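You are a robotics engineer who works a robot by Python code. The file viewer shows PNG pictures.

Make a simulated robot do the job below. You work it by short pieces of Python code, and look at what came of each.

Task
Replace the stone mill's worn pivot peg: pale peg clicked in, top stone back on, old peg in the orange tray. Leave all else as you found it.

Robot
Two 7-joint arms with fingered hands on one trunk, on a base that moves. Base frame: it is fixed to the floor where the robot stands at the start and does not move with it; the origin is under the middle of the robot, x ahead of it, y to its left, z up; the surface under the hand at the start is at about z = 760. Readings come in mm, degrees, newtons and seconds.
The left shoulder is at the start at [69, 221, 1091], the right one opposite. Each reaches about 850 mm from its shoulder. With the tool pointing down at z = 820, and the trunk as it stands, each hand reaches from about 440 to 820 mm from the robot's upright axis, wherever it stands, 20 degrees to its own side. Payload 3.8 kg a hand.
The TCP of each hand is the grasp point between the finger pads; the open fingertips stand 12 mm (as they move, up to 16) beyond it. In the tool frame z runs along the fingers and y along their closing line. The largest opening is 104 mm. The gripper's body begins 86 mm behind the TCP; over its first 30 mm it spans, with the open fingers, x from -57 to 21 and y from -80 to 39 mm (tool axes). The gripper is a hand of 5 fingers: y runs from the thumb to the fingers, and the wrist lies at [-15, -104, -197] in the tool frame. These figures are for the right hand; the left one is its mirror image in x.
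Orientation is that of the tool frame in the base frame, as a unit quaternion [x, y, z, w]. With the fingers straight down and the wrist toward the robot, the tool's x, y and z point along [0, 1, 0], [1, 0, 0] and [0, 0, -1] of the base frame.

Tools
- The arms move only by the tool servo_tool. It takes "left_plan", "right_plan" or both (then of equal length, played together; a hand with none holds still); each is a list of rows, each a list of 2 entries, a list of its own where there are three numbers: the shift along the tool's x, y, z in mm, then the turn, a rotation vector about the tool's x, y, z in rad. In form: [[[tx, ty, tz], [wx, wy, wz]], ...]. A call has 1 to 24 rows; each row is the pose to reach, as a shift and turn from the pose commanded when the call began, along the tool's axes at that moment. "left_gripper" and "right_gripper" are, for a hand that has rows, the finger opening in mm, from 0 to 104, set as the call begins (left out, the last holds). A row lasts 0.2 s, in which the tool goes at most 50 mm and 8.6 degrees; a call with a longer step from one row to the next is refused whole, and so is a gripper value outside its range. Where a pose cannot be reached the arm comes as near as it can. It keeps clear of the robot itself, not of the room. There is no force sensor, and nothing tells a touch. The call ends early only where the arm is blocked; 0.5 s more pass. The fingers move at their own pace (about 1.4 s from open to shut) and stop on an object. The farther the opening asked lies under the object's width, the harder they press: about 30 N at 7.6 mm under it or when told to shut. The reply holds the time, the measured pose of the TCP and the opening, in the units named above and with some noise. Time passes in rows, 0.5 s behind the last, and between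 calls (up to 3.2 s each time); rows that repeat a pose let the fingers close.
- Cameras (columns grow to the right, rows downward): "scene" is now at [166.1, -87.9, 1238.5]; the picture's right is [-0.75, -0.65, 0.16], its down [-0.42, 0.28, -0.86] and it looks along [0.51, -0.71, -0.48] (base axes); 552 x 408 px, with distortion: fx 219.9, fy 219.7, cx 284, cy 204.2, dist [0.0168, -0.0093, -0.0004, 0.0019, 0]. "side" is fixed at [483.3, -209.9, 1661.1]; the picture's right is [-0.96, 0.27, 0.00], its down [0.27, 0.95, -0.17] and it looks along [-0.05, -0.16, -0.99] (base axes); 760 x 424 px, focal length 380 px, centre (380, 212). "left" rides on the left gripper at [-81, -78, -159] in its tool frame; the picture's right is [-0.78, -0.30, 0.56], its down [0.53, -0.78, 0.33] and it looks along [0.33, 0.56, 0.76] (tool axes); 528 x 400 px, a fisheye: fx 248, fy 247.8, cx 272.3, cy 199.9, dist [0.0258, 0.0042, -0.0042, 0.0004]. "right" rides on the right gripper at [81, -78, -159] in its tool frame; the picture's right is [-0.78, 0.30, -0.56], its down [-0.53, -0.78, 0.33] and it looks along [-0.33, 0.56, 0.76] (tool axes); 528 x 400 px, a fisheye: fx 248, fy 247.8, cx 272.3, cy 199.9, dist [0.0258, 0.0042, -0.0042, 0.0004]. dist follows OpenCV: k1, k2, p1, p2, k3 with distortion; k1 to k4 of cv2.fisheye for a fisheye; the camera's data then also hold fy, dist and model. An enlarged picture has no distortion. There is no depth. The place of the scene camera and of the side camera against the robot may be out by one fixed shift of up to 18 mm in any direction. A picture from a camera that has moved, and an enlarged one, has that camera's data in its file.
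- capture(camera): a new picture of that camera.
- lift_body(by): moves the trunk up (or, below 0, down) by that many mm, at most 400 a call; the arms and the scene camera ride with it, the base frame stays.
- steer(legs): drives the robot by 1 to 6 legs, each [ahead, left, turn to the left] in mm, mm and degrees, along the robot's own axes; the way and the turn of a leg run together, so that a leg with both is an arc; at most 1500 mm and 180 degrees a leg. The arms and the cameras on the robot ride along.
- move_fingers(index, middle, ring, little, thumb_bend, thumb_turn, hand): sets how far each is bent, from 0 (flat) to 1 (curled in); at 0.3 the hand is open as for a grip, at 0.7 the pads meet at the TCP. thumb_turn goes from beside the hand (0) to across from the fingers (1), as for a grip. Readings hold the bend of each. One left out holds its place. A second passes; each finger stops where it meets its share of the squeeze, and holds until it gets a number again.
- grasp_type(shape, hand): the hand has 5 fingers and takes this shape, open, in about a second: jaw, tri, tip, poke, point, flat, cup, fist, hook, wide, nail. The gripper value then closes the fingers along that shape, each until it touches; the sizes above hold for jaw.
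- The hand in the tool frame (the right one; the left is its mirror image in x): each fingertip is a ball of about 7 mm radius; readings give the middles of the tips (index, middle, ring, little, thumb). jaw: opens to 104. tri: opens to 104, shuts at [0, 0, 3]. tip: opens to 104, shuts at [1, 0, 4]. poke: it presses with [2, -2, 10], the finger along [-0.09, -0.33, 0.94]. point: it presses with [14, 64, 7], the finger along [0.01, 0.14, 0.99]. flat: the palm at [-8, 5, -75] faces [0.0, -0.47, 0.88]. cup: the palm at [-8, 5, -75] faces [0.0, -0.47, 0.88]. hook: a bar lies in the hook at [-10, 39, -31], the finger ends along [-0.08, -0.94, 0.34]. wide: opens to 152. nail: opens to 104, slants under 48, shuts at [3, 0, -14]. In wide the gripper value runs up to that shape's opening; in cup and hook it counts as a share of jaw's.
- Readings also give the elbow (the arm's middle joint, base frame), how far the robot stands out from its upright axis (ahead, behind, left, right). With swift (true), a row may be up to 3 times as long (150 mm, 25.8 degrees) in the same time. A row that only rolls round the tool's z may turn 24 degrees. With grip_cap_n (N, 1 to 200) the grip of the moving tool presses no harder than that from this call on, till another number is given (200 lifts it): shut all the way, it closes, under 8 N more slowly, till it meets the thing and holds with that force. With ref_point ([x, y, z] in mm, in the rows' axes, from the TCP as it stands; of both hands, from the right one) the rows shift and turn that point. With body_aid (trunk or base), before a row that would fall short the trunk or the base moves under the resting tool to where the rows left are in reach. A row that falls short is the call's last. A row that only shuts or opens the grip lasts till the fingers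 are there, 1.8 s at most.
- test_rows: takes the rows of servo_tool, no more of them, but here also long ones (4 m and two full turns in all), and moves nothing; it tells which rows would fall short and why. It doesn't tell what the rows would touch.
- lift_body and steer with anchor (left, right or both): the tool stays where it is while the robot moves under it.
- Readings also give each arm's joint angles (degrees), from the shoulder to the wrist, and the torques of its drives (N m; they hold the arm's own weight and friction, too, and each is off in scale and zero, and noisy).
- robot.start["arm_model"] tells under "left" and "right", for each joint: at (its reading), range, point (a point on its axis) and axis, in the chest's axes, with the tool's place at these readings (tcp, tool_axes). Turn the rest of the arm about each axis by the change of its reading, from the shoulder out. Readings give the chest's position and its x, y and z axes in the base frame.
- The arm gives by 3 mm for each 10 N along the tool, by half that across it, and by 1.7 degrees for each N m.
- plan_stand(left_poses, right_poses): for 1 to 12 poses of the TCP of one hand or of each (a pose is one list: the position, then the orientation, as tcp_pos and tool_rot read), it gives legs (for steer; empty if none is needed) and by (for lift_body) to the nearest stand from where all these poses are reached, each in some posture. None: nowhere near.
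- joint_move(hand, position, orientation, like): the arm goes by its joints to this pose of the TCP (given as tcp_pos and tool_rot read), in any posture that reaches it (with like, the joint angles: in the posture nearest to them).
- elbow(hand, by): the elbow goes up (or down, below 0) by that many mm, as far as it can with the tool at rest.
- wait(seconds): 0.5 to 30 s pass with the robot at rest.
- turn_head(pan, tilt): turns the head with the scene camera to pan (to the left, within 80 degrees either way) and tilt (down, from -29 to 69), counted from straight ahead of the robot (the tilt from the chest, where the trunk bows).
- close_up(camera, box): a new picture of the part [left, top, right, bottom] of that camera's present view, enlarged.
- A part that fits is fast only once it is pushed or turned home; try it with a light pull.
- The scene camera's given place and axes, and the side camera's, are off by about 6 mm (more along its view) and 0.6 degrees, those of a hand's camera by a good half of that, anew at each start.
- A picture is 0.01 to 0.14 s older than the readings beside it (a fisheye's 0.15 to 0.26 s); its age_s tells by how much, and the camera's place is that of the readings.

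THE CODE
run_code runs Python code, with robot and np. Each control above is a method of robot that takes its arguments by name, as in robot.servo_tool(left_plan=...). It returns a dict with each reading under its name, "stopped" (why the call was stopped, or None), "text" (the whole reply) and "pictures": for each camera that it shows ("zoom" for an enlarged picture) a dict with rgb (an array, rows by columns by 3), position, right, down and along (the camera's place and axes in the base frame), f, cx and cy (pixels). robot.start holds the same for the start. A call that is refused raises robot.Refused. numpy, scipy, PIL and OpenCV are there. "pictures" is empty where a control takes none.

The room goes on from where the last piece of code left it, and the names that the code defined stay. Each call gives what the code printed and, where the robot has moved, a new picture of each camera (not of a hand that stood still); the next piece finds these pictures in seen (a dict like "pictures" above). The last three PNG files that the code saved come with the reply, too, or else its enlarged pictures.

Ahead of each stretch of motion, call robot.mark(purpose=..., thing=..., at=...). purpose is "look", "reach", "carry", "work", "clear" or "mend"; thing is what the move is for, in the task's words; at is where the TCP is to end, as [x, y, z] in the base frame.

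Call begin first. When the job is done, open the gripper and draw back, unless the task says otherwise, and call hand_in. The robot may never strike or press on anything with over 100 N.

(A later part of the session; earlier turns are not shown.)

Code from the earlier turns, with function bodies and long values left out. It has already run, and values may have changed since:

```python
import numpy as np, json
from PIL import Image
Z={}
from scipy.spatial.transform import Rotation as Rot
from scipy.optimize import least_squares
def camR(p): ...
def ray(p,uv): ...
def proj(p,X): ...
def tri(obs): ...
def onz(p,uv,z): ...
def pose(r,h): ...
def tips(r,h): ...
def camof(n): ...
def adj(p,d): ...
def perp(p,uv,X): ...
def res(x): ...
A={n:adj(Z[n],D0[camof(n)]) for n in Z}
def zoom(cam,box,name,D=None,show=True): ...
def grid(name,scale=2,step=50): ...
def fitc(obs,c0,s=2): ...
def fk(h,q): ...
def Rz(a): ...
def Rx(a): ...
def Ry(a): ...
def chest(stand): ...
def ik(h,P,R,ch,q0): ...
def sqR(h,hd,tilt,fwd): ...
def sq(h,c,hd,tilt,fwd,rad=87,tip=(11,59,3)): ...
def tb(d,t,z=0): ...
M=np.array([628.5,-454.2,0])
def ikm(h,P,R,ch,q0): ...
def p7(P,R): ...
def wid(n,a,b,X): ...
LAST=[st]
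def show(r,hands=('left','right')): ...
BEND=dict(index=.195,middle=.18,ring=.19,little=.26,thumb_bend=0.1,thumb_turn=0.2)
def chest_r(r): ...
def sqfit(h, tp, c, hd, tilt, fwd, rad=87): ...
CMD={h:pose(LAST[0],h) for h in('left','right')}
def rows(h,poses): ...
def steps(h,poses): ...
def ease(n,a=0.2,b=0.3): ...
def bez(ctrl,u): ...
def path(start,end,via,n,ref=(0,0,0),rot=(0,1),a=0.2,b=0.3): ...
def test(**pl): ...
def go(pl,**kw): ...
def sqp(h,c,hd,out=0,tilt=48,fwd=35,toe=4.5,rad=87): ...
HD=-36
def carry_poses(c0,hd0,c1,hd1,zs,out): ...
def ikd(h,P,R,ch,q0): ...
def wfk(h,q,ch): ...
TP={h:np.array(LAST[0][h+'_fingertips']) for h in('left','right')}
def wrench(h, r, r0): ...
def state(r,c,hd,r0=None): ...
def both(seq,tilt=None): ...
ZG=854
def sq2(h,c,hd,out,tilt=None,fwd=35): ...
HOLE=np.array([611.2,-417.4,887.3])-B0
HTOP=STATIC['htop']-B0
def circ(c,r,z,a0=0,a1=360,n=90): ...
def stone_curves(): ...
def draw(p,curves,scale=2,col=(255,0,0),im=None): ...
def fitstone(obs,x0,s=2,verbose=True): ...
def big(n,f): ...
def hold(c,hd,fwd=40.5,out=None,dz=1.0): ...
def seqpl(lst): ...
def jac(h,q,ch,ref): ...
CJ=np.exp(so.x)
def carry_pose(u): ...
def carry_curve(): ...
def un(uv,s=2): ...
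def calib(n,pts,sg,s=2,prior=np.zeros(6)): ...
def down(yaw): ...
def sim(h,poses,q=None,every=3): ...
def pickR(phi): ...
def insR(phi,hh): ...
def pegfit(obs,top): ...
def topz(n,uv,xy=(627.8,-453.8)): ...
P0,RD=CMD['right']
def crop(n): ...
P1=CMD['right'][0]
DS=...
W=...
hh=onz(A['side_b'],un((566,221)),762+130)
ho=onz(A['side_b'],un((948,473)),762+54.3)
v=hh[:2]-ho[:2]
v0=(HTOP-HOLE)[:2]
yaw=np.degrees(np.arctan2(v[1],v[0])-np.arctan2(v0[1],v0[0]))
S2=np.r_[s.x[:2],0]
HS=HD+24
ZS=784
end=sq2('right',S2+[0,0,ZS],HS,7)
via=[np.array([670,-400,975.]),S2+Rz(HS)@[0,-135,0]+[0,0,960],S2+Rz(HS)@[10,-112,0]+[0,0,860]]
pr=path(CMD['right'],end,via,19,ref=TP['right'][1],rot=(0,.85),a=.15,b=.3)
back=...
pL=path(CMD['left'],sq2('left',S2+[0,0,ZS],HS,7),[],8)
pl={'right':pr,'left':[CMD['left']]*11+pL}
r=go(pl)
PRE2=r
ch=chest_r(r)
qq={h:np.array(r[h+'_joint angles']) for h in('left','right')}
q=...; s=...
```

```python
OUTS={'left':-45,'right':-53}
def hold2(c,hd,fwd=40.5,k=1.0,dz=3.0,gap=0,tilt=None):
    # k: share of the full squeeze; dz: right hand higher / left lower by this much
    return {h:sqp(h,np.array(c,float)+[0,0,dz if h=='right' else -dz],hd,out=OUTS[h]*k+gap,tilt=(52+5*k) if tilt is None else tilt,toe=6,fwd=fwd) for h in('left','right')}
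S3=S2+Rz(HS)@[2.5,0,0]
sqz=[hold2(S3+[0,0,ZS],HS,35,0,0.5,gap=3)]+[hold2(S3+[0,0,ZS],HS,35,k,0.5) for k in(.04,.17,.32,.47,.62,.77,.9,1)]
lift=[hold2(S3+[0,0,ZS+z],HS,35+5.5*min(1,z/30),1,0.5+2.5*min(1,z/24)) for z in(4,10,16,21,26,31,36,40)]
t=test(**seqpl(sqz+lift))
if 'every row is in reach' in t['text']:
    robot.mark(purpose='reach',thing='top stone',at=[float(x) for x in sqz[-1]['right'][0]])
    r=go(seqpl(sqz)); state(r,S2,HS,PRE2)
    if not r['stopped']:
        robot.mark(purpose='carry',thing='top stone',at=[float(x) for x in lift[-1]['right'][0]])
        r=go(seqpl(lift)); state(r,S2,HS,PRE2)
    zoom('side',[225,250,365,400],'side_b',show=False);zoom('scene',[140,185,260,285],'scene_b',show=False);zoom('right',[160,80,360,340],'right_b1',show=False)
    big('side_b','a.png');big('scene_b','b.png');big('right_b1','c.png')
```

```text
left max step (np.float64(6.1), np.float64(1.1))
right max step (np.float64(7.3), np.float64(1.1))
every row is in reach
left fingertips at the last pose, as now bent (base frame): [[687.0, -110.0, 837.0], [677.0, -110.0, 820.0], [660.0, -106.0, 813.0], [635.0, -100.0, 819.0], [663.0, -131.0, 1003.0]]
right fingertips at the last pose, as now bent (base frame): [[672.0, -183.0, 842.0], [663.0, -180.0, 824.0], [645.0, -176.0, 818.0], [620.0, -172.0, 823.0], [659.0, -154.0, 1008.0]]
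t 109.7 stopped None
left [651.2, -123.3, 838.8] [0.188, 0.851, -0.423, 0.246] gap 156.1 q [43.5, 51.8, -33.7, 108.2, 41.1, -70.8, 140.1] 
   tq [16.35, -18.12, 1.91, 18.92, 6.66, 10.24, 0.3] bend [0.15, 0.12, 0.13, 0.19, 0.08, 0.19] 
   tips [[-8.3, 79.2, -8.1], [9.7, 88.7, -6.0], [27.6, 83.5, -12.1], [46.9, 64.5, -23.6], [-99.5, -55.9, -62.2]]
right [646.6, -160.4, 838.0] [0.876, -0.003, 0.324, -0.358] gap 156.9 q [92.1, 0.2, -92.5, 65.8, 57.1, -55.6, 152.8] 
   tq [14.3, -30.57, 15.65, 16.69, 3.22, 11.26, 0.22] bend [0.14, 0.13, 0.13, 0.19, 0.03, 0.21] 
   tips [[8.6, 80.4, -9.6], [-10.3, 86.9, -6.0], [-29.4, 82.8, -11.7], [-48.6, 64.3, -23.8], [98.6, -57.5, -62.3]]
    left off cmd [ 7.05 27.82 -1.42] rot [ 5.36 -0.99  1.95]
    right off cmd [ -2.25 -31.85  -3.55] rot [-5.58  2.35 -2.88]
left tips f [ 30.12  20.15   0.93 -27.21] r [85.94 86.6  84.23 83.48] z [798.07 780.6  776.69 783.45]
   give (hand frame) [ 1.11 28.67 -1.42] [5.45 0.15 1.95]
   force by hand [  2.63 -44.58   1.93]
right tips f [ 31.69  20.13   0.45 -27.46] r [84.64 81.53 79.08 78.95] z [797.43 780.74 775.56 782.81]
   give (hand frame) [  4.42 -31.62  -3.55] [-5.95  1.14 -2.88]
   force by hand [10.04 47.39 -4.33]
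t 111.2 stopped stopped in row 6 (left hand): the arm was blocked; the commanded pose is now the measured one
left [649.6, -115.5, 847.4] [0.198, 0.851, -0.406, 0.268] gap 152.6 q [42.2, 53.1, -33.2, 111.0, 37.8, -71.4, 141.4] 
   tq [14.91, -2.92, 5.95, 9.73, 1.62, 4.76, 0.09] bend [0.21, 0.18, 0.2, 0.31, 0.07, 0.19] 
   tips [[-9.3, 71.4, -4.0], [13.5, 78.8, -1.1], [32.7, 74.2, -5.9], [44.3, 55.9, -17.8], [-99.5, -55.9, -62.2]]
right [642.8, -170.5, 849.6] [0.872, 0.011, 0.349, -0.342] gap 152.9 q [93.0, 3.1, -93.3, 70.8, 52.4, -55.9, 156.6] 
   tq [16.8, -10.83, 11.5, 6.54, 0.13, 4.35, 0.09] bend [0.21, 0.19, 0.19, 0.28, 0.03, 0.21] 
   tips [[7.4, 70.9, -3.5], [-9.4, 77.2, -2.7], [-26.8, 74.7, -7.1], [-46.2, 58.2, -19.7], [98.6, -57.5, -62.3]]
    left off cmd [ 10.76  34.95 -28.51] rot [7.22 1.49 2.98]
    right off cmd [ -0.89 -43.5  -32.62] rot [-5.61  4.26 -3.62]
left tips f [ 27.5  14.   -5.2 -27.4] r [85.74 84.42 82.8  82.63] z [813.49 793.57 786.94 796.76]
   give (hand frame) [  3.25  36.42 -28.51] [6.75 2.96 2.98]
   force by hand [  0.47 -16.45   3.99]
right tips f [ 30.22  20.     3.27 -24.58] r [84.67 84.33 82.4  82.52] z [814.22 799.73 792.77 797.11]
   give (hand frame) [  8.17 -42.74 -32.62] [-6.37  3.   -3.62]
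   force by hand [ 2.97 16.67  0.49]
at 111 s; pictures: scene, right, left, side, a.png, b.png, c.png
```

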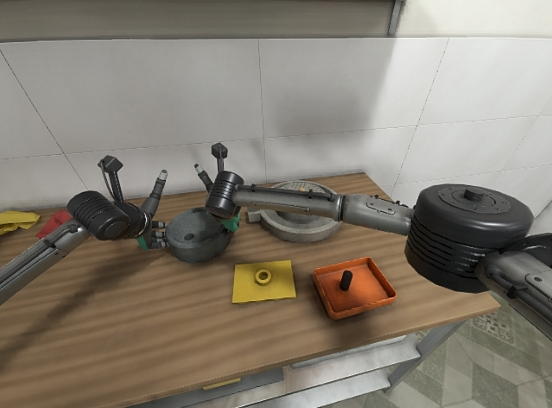

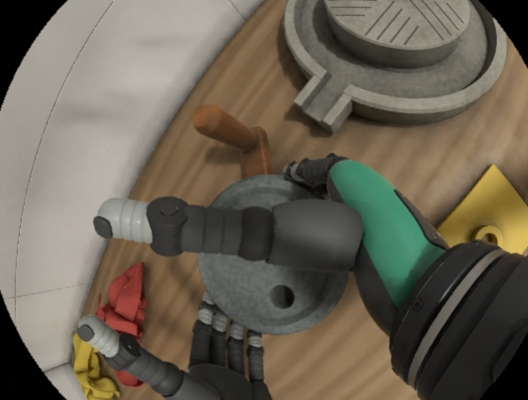

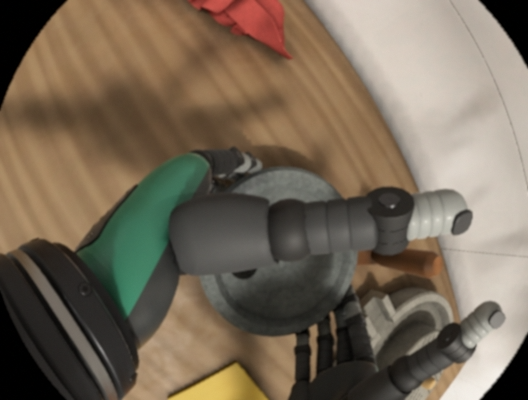

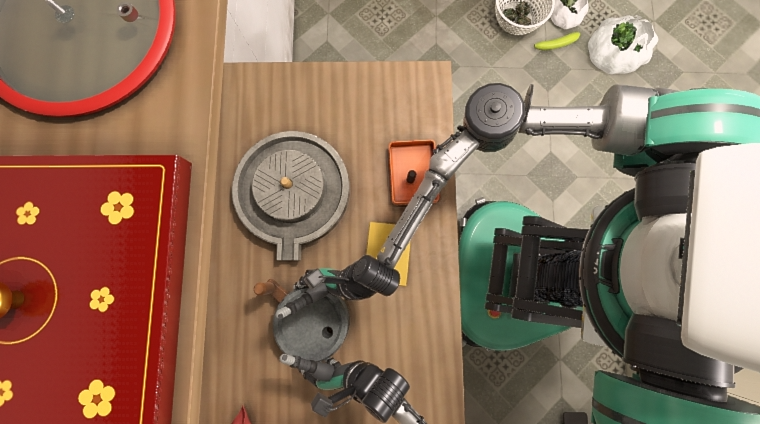

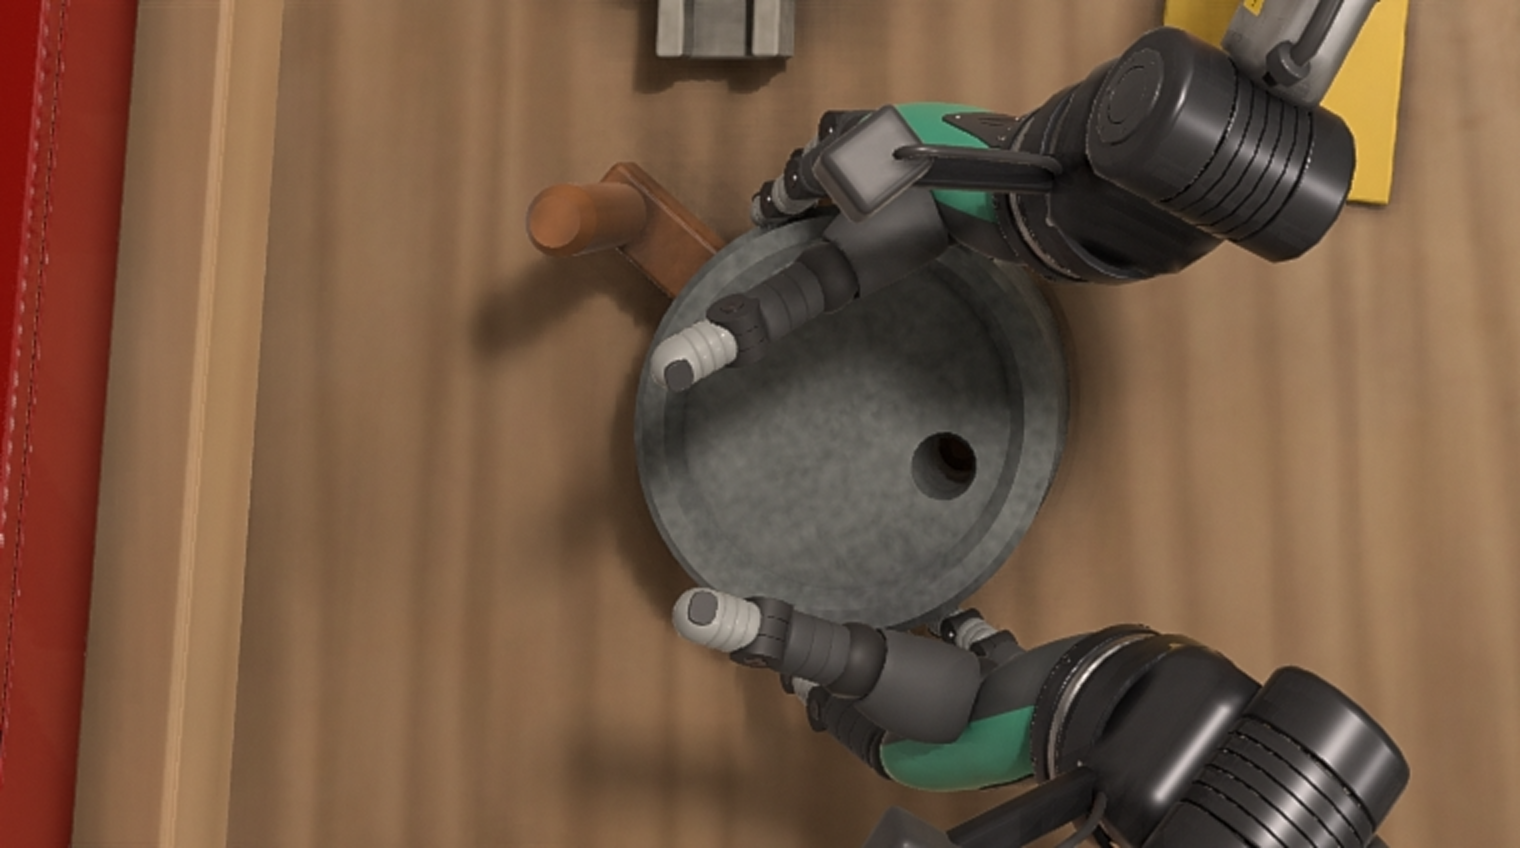

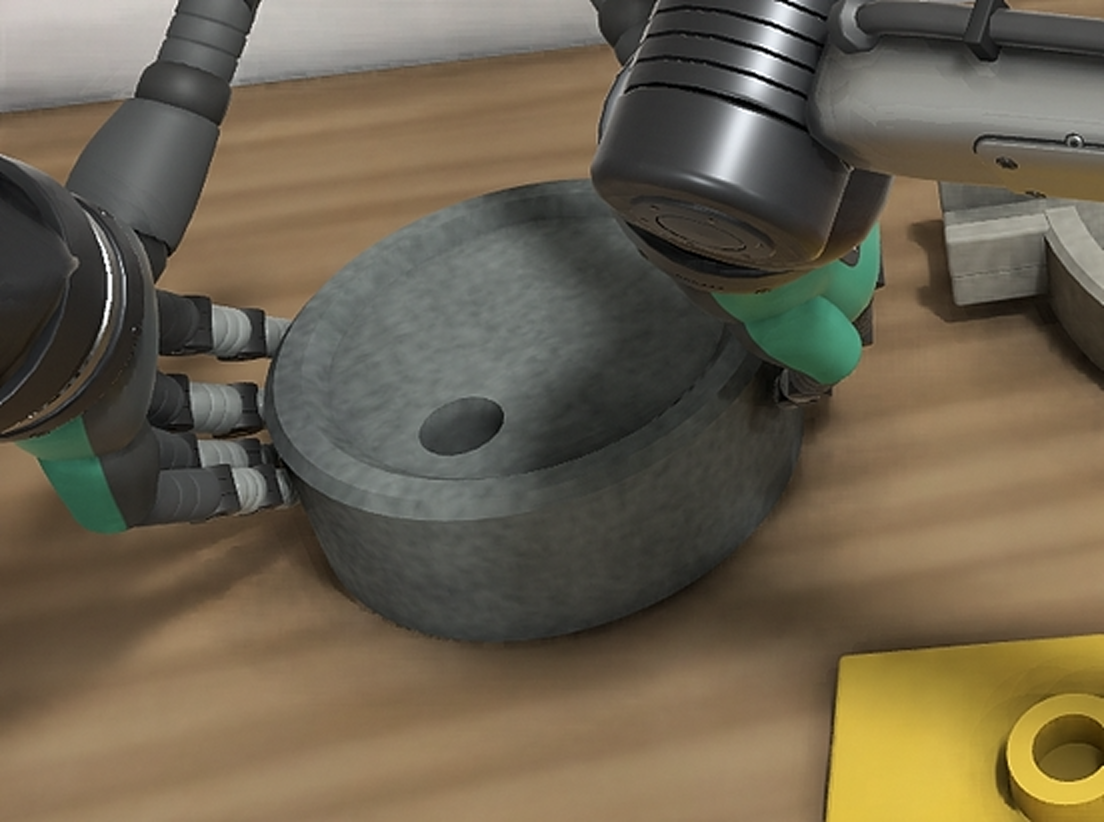

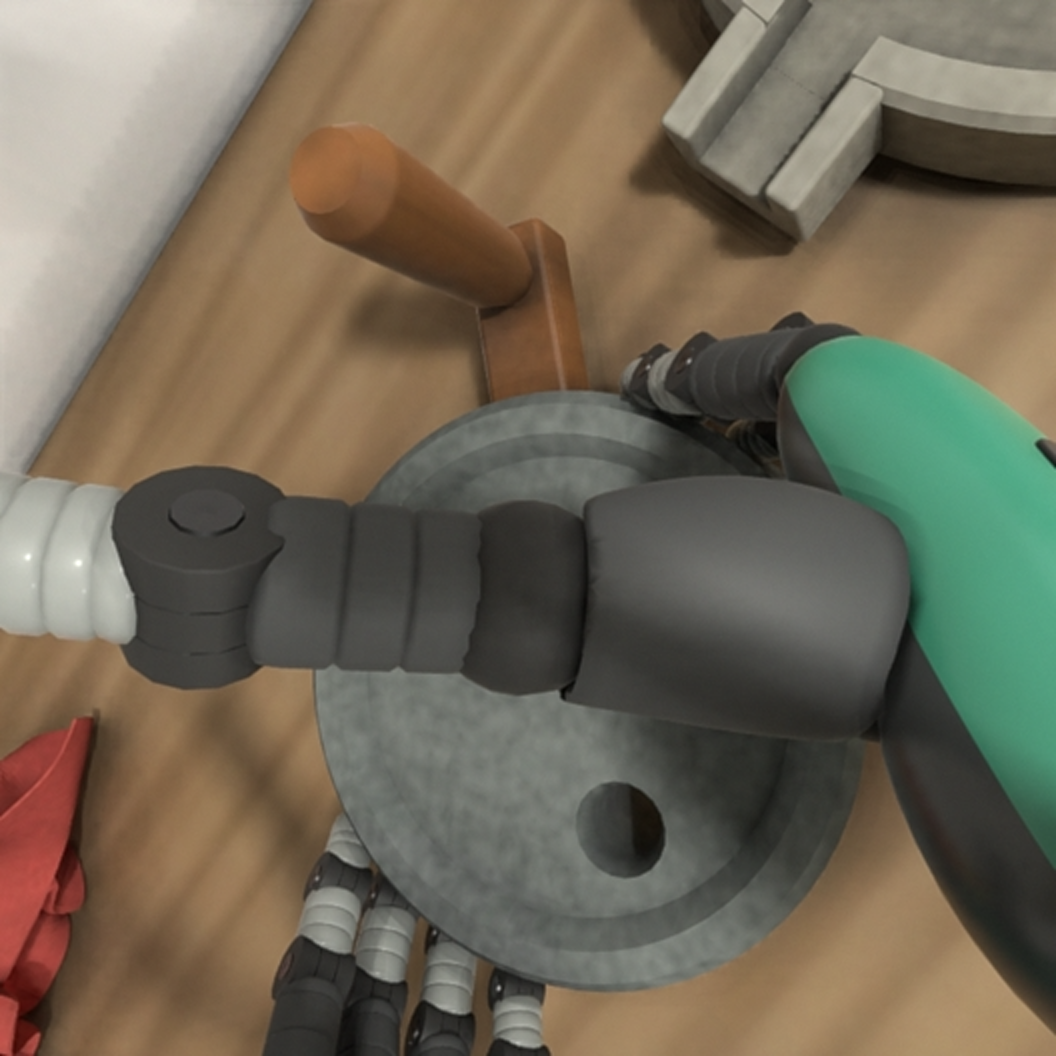

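```python
import re
def sync():
    t=robot.test_rows(left_plan=[[[0,0,0],[0,0,0]]],right_plan=[[[0,0,0],[0,0,0]]])
    for h in('left','right'):
        m=re.search(h+r' fingertips at the last pose.*?: (\[\[.*?\]\])',t['text']); Wp=np.array(json.loads(m.group(1)))
        Lp=np.array(LAST[0][h+'_fingertips']); R=Rot.align_vectors(Wp-Wp.mean(0),Lp-Lp.mean(0))[0].as_matrix(); P=Wp.mean(0)-R@Lp.mean(0)
        Pm,Rm=pose(LAST[0],h); print(h,'cmd',P,'measured-cmd',Rz(HS).T@(Pm-P),Rz(HS).T@np.degrees(Rot.from_matrix(Rm@R.T).as_rotvec()),'fit',np.abs(Lp@R.T+P-Wp).max())
        CMD[h]=(P,R)
sync()
hh=onz(A['side_b'],un((555,224)),762+130); ho=onz(A['side_b'],un((944,466)),762+54.3)
v=hh[:2]-ho[:2]; yaw=np.degrees(np.arctan2(v[1],v[0])-np.arctan2(v0[1],v0[0])); print('yaw',yaw,'centre by hole',ho-Rz(yaw)@HOLE,'by handle',hh-Rz(yaw)@HTOP)
W=np.array([onz(A['side_b'],un(uv),762+55)[:2] for uv in[(635,430),(668,545),(660,320),(720,253),(1030,520),(960,605),(890,629)]])
s=least_squares(lambda x:np.linalg.norm(W-x[:2],axis=1)-x[2],[646,-140,80]); print('stone',s.x,np.abs(s.fun).max())
# how the elbows' heights change the wrist loads and the give
def swivel(h,q,ch,P,R,zel):
    cp,cR=ch; Pl=cR.T@(P-cp); Rl=cR.T@R
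    def r(x):
        p,Rq,pts=fk(h,x); return np.r_[p-Pl,200*Rot.from_matrix(Rq@Rl.T).as_rotvec(),(cp+cR@pts[3])[2]-zel]
    return least_squares(r,q).x
for h in('left','right'):
    sg=1 if h=='left' else -1; q=np.array(LAST[0][h+'_joint angles']); H=hold2(S3+[0,0,ZS+30],HS); q,_=ikd(h,*H[h],ch,q); z0=wfk(h,q,ch)[2][2]
    for dz in(-90,-45,0,45,90):
        qx=swivel(h,q,ch,*H[h],z0+dz); J=jac(h,qx,ch,TP[h][:4].mean(0)); tq=J[:3].T@(Rz(HS)@[0,sg*41,-15])
        print(h,round(z0+dz),np.round(qx),'tq',np.round(tq,1),'give',np.round(Rz(HS).T@(J[:3]@(CJ*tq))*1000))
```

```text
left cmd [ 647.76 -124.68  849.36] measured-cmd [-0.11  9.36 -1.96] [ 1.67  0.57 -0.25] fit 1.2684258073929868
right cmd [ 644.69 -160.24  852.05] measured-cmd [  0.29 -10.43  -2.45] [-2.29  0.05 -0.91] fit 1.1490037083542575
yaw 25.144631008474963 centre by hole [ 652.51 -146.47  762.  ] by handle [ 652.59 -146.56  761.95]
stone [ 652.82 -147.18   79.34] 1.3812595570876738
left 843 [ 29.  24.  -8. 112.  24. -80. 119.] tq [-11.   16.9  12.4 -13.5  -8.8  -6.8  -0. ] give [ 4. 29. -7.]
left 888 [ 34.  40. -20. 112.  33. -73. 133.] tq [-11.   18.4   5.9 -17.   -6.7  -8.8  -0. ] give [ 4. 26. -8.]
left 933 [ 42.  51. -32. 112.  38. -66. 142.] tq [-11.   20.4   0.5 -18.3  -5.   -9.8  -0. ] give [  3.  25. -10.]
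left 978 [ 53.  59. -48. 112.  42. -60. 150.] tq [-11.   22.9  -4.4 -18.5  -3.5 -10.5  -0. ] give [  2.  26. -13.]
left 1023 [ 71.  64. -69. 112.  45. -54. 158.] tq [-11.   24.8  -8.9 -17.9  -2.1 -10.9  -0. ] give [  0.  28. -16.]
right 951 [ 70.  -3. -63.  73.  30. -64. 140.] tq [ -6.   31.6  -0.2 -18.8  -5.2  -9.7  -0. ] give [  4. -30. -14.]
right 996 [ 82.   1. -78.  73.  41. -58. 150.] tq [ -6.   30.8  -6.8 -19.   -3.4 -10.5  -0. ] give [  4. -31. -15.]
right 1041 [ 92.   2. -91.  73.  50. -51. 159.] tq [ -6.   29.1 -12.4 -17.1  -2.  -11.   -0. ] give [  4. -33. -16.]
right 1086 [ 102.    0. -104.   73.   59.  -43.  166.] tq [ -6.   26.5 -17.2 -13.7  -0.8 -11.2  -0. ] give [  5. -34. -16.]
right 1131 [ 113.   -4. -118.   73.   68.  -35.  173.] tq [ -6.   23.  -21.2  -8.7   0.1 -11.3  -0. ] give [  5. -36. -15.]
at 111 s; pictures: scene, side
```

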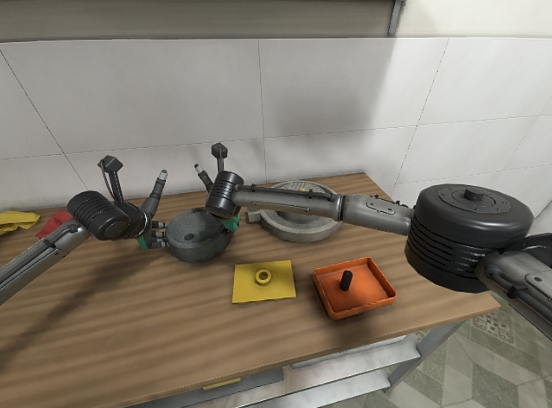

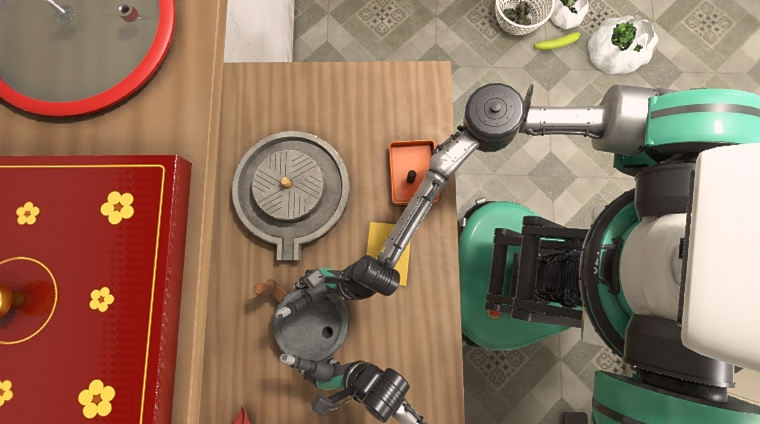

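```python
S2=np.array([652.6,-146.6,0]); S3=S2+Rz(HS)@[2.5,0,0]; ZS=784.5
endp=hold2(S3+[0,0,ZS],HS,35,0,0.5,gap=11)
pl={}
for h in('left','right'):
    sg=1 if h=='left' else -1
    pl[h]=path(CMD[h],endp[h],[CMD[h][0]+CMD[h][1]@TP[h][1]+Rz(HS)@[0,sg*26,-2]],6,ref=TP[h][1],a=.2,b=.3)
robot.mark(purpose='mend',thing='top stone',at=[float(x) for x in pl['right'][-1][0]])
r=go(pl)
r=robot.elbow(hand='right',by=-70); show(r); print(r['right_elbow'],r['left_elbow']); PRE2=r; state(r,S2,HS)
```

```text
t 113.4 stopped None
left [657.5, -102.1, 836.6] [0.181, 0.848, -0.436, 0.24] gap 151.6 q [40.5, 54.6, -30.4, 107.6, 45.2, -67.9, 137.8] 
   tq [11.37, 5.7, 6.31, 3.21, -0.36, 0.82, -0.08] bend [0.23, 0.23, 0.26, 0.37, 0.07, 0.19] 
   tips [[-7.8, 70.0, -3.1], [14.1, 69.7, 2.5], [32.0, 63.8, -1.1], [43.9, 50.5, -16.5], [-99.5, -55.9, -62.2]]
right [639.9, -189.8, 839.9] [0.869, -0.003, 0.334, -0.366] gap 150.6 q [92.3, 6.4, -92.8, 71.4, 56.7, -53.6, 153.4] 
   tq [17.05, -1.0, 8.01, 0.28, -0.67, 0.39, -0.07] bend [0.25, 0.24, 0.27, 0.34, 0.03, 0.21] 
   tips [[6.0, 65.1, 0.1], [-7.9, 69.5, 2.0], [-28.7, 64.8, -1.0], [-44.7, 52.9, -16.8], [98.6, -57.5, -62.3]]
    left off cmd [-1.33  0.88 -0.69] rot [-0.19  0.61 -0.98]
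    right off cmd [-0.5  -0.67  1.27] rot [-0.57 -0.13 -0.16]
t 114.5 stopped None
left [657.4, -102.1, 836.9] [0.181, 0.848, -0.436, 0.24] gap 151.6 q [40.5, 54.6, -30.4, 107.5, 45.2, -67.8, 137.8] 
   tq [11.47, 5.8, 5.58, 3.15, -0.42, 0.86, -0.08] bend [0.23, 0.23, 0.26, 0.37, 0.07, 0.19] 
   tips [[-7.8, 70.0, -3.1], [14.1, 69.7, 2.5], [32.0, 63.8, -1.1], [43.9, 50.5, -16.5], [-99.5, -55.9, -62.2]]
right [640.0, -189.7, 840.3] [0.869, -0.002, 0.333, -0.366] gap 150.6 q [76.7, 4.1, -70.9, 71.3, 40.9, -64.2, 142.4] 
   tq [16.42, -1.8, 6.4, 3.56, -0.82, 0.6, 0.02] bend [0.25, 0.24, 0.27, 0.34, 0.03, 0.21] 
   tips [[6.0, 65.1, 0.1], [-7.9, 69.5, 2.0], [-28.0, 63.8, -1.6], [-44.7, 52.9, -16.8], [98.6, -57.5, -62.3]]
[206.9, -406.9, 976.1] [348.3, 265.2, 943.7]
left tips f [ 27.86  12.08  -6.42 -27.79] r [97.   87.68 84.64 90.88] z [797.17 782.17 777.72 787.44]
   give (hand frame) [-1.58  0.56 -0.39] [-0.31  0.56 -0.98]
right tips f [ 26.76  18.    -2.11 -26.52] r [92.51 90.76 86.25 92.77] z [802.22 790.42 784.28 789.35]
   give (hand frame) [-0.28 -0.64  1.67] [-0.58 -0.2  -0.02]
at 115 s; pictures: scene, right, left, side
```

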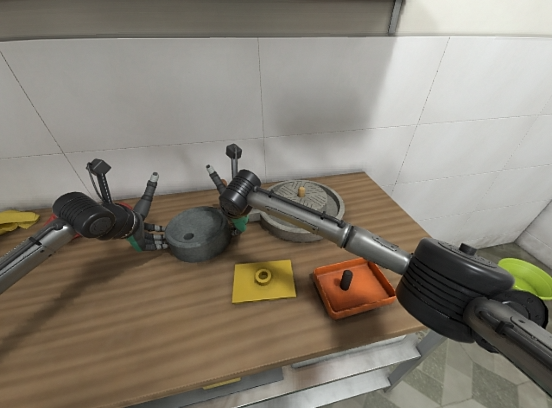

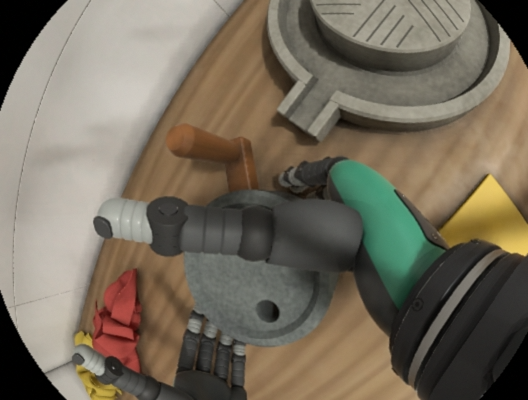

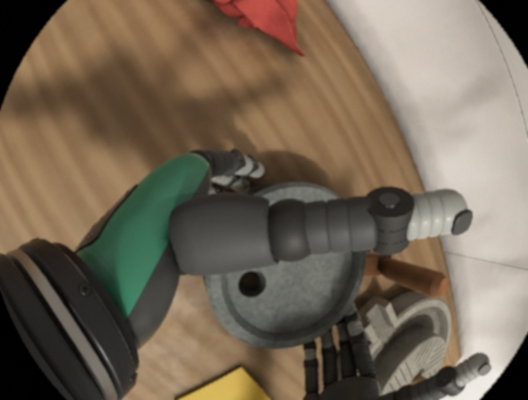

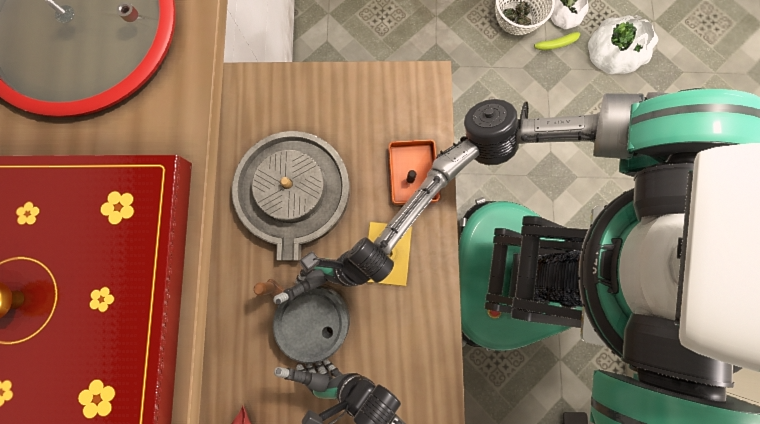

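```python
for h in('right','left'):
    r=robot.move_fingers(hand=h,**BEND)
PRE2=r
for h in('left','right'):
    P,R=pose(r,h); CMD[h]=(0.5*(P+CMD[h][0]),R)
OUTS={'left':-40,'right':-44.5}
def hold2(c,hd,fwd=40.5,k=1.0,dz=3.0,gap=0):
    return {h:sqp(h,np.array(c,float)+[0,0,dz if h=='right' else -dz],hd,out=OUTS[h]*k+gap,tilt=52+4.5*k,toe=6,fwd=fwd) for h in('left','right')}
sqz=[hold2(S3+[0,0,ZS],HS,35,0,0.5,gap=g) for g in(8,3)]+[hold2(S3+[0,0,ZS],HS,35,k,0.5) for k in(.05,.2,.36,.52,.68,.83,.94,1)]
robot.mark(purpose='reach',thing='top stone',at=[float(x) for x in sqz[-1]['right'][0]])
r=go(seqpl(sqz)); state(r,S2,HS,PRE2)
```

```text
t 118.9 stopped None
left [653.3, -124.9, 838.2] [0.183, 0.854, -0.418, 0.248] gap 155.2 q [43.9, 50.6, -33.9, 107.5, 40.0, -71.9, 140.5] 
   tq [17.71, -17.93, 2.08, 16.69, 5.79, 9.99, 0.31] bend [0.17, 0.13, 0.14, 0.2, 0.07, 0.19] 
   tips [[-9.1, 76.5, -6.5], [11.0, 87.2, -4.6], [29.9, 81.7, -10.7], [48.0, 63.7, -23.2], [-99.5, -55.9, -62.2]]
right [646.0, -164.5, 839.7] [0.873, -0.003, 0.326, -0.363] gap 155.4 q [79.5, -0.3, -74.2, 66.3, 43.0, -63.5, 143.9] 
   tq [14.23, -30.15, 8.21, 17.88, 4.28, 8.82, 0.11] bend [0.16, 0.14, 0.14, 0.2, 0.03, 0.21] 
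   tips [[8.7, 77.1, -7.0], [-10.8, 86.0, -4.9], [-29.3, 81.9, -9.9], [-48.1, 63.5, -23.3], [98.6, -57.5, -62.3]]
    left off cmd [ 6.8  23.55 -2.2 ] rot [ 5.41 -0.89  2.44]
    right off cmd [ -2.58 -26.31  -2.02] rot [-4.56  1.93 -2.5 ]
left tips f [ 30.43  19.04  -1.11 -28.23] r [84.32 85.35 82.7  83.36] z [799.16 779.88 775.62 782.99]
   give (hand frame) [ 1.75 24.45 -2.2 ] [5.48 0.26 2.44]
   force by hand [ 12.61 -44.79  -1.51]
right tips f [ 30.67  18.94   0.07 -28.07] r [82.42 81.75 79.1  80.3 ] z [799.29 781.48 776.22 784.28]
   give (hand frame) [  2.95 -26.27  -2.02] [-4.86  0.94 -2.5 ]
   force by hand [ 5.62 40.42 -1.29]
at 119 s; pictures: scene, right, left, side
```

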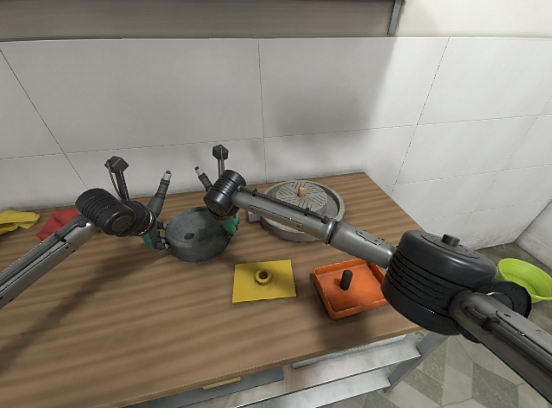

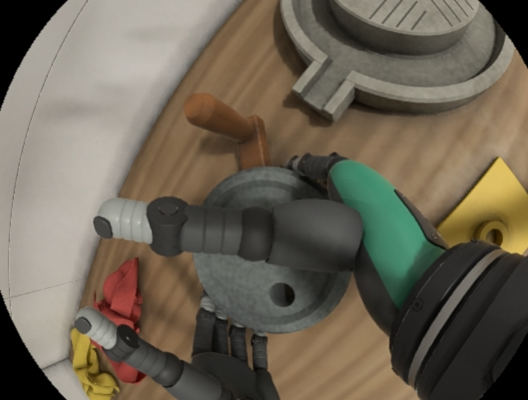

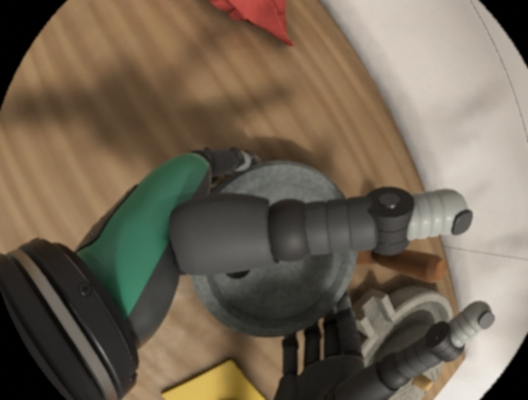

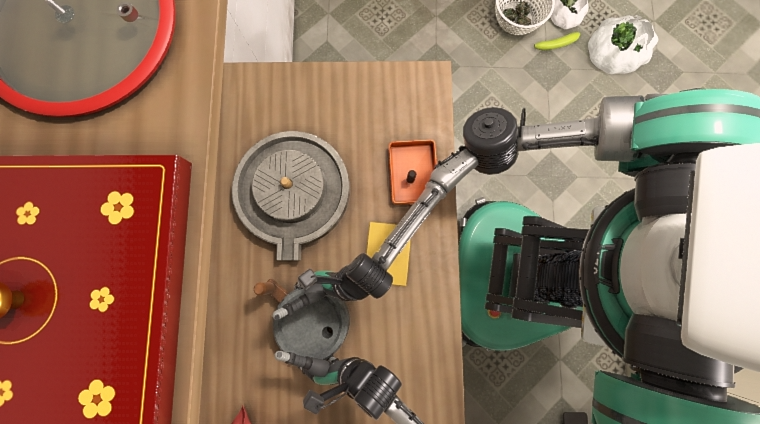

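```python
lift=[hold2(S3+Rz(HS)@[-3*min(1,z/20),0,0]+[0,0,ZS+z],HS,35+2*min(1,z/36),1,0.5+2.0*min(1,z/24)) for z in(4,9,14,19,24,29,33,36)]
robot.mark(purpose='carry',thing='top stone',at=[float(x) for x in lift[-1]['right'][0]])
r=go(seqpl(lift)); state(r,S2,HS,PRE2)
zoom('side',[225,250,365,400],'side_b',show=False);zoom('scene',[140,185,260,285],'scene_b',show=False);zoom('right',[160,80,360,340],'right_b1',show=False)
big('side_b','a.png');big('scene_b','b.png');big('right_b1','c.png')
```

```text
t 121.0 stopped None
left [648.9, -127.3, 862.2] [0.183, 0.847, -0.429, 0.255] gap 157.1 q [44.1, 51.8, -31.7, 110.8, 41.5, -73.4, 141.4] 
   tq [22.57, -16.56, 6.07, 19.74, 4.99, 11.23, -0.03] bend [0.16, 0.13, 0.13, 0.2, 0.07, 0.19] 
   tips [[-7.3, 78.0, -6.8], [12.0, 88.2, -5.3], [31.3, 82.1, -10.1], [49.7, 61.4, -22.9], [-99.5, -55.9, -62.2]]
right [645.9, -165.5, 865.1] [0.866, 0.004, 0.338, -0.369] gap 157.3 q [80.1, 2.0, -72.3, 71.5, 42.1, -65.3, 145.1] 
   tq [21.67, -35.0, 12.13, 22.68, 3.97, 10.58, -0.09] bend [0.13, 0.12, 0.11, 0.15, 0.03, 0.21] 
   tips [[9.4, 81.3, -8.5], [-10.7, 88.7, -7.1], [-29.8, 86.9, -13.1], [-48.3, 67.1, -26.0], [98.6, -57.5, -62.3]]
    left off cmd [  7.27  20.29 -11.6 ] rot [4.   0.48 2.43]
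    right off cmd [  2.14 -28.5  -14.03] rot [-3.25  2.06 -2.2 ]
left tips f [ 26.44  15.65  -4.42 -33.13] r [79.92 81.08 77.72 79.24] z [820.51 801.92 796.83 805.53]
   give (hand frame) [  2.9   21.36 -11.6 ] [3.82 1.3  2.43]
   force by hand [  8.81 -44.82  10.91]
right tips f [ 33.92  21.32   2.6  -25.88] r [87.36 85.49 84.67 83.92] z [823.15 805.92 798.83 806.99]
   give (hand frame) [  8.02 -27.44 -14.03] [-3.61  1.34 -2.2 ]
   force by hand [ 0.65 43.82 14.09]
at 121 s; pictures: scene, right, left, side, a.png, b.png, c.png
```

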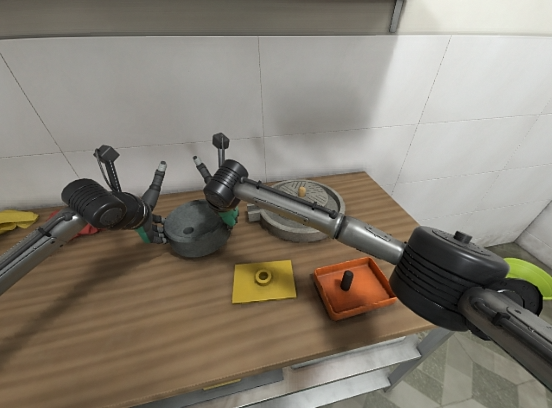

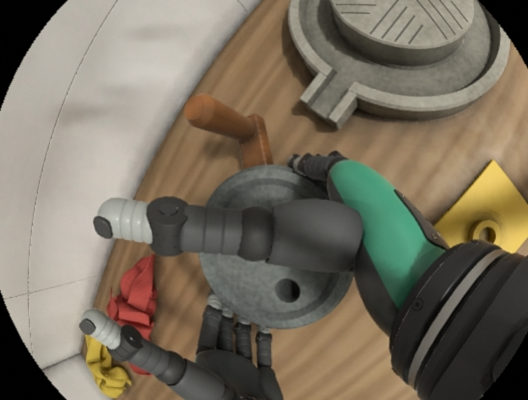

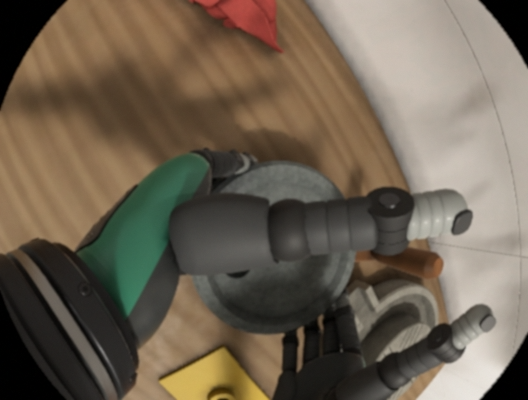

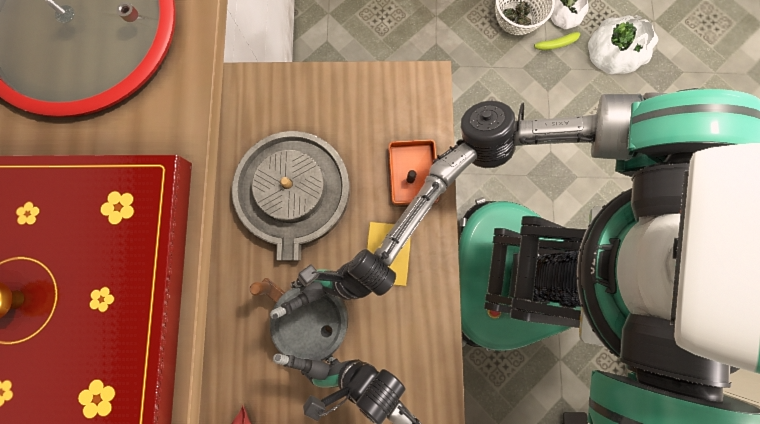

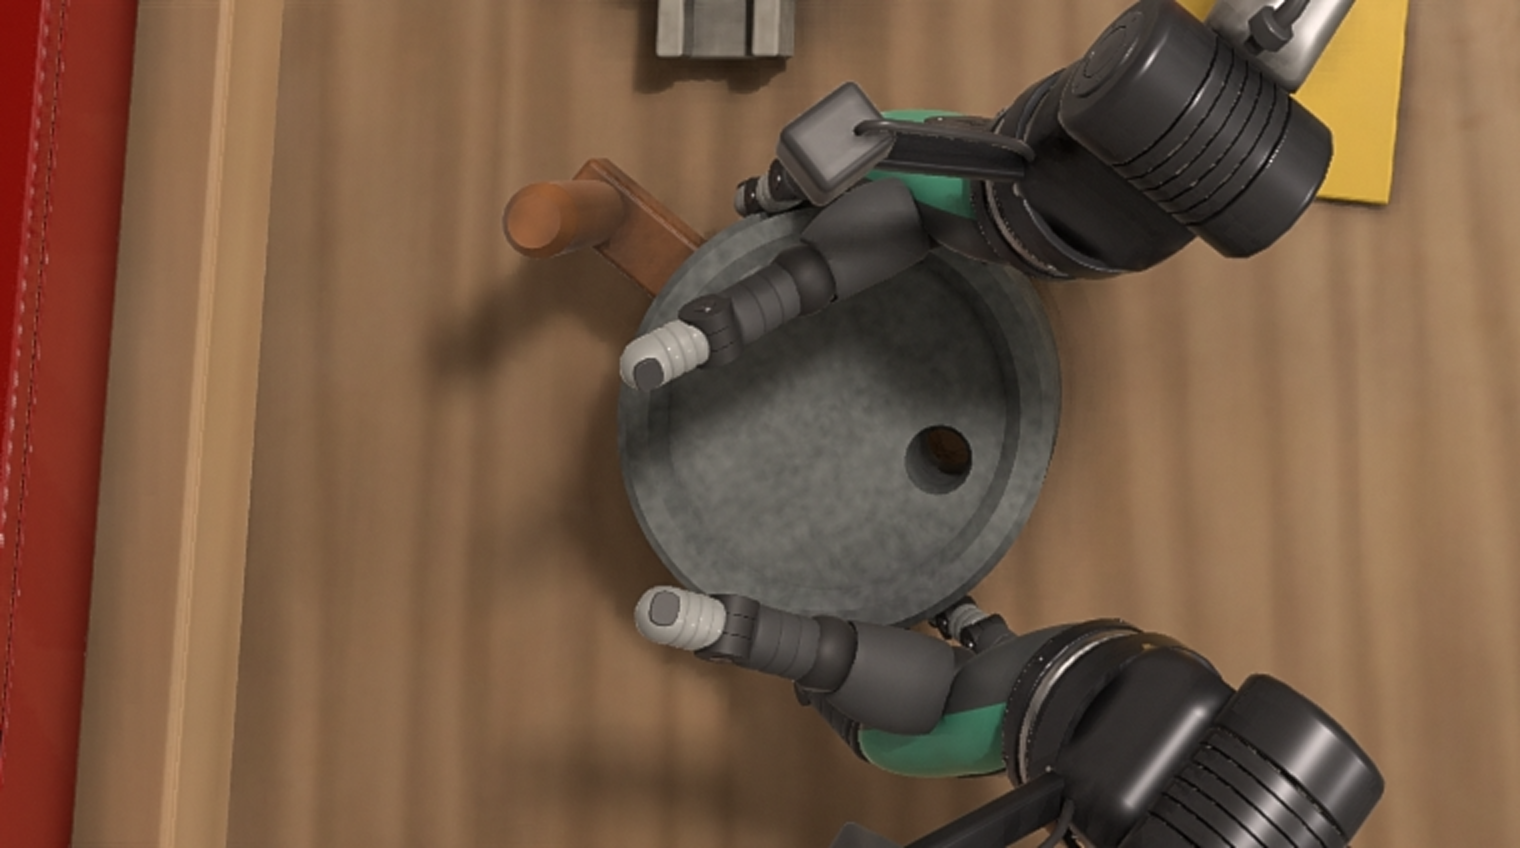

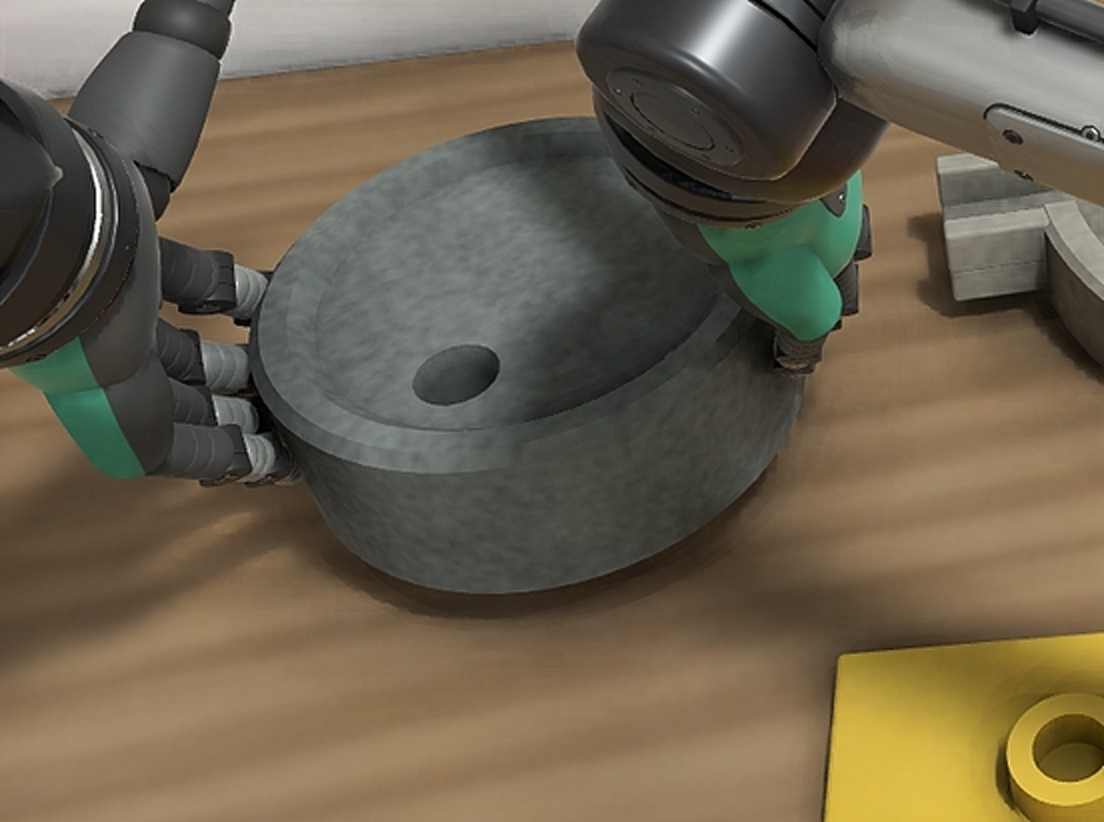

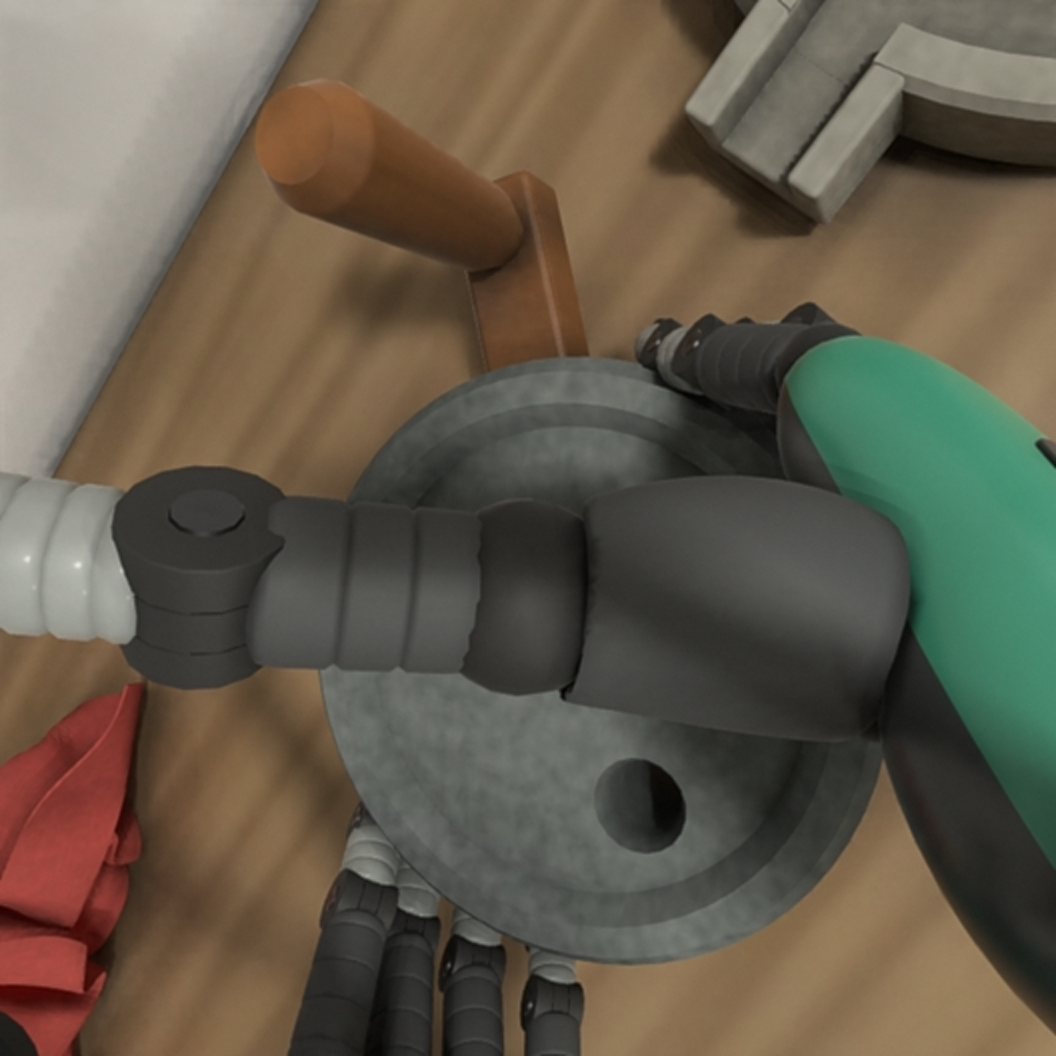

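```python
c,R,dd=fitstone({'side_b':{'hole':(938,459),'htop':(533,224),'cham':[(618,420),(650,538),(655,297),(960,598),(1030,510)]},
 'scene_b':{'hole':(456,374),'cham':[(251,340),(290,440),(400,474),(520,464),(640,417)],'bot':[(370,566),(490,594),(640,565),(760,478)],'matB':(840,656),'spD':(945,227),'spE':(940,159)},
 'right_b1':{'hole':(640,805),'htop':(293,135),'rimin':[(580,403),(650,928)],'floor':[(580,426)],'spD':(797,190),'spE':(700,122)}},[655,-150,780,0,0,27])
print('lean in hand frame',np.degrees(Rz(HS).T@R[:,2])[:2],'centre - command (hand frame)',Rz(HS).T@(c-(S3+Rz(HS)@[-3,0,0]+[0,0,ZS+36])))
```

```text
bottom centre [ 650.9  -153.59  784.48] axis lean deg (x,y) [-0.15  2.43] yaw 25.7 rms 0.92 max 3.8
   side_b [-0.  0.  0.  0.  0.  0.]
   scene_b [-6.57  1.16 -0.94  0.49 -0.15 -0.11]
   right_b1 [-1.23  0.47  5.03 -0.47 -0.06 -0.2 ]
lean in hand frame [-0.65  2.34] centre - command (hand frame) [  0.29  -7.19 -36.02]
at 121 s; pictures: none, as the robot has not moved
```

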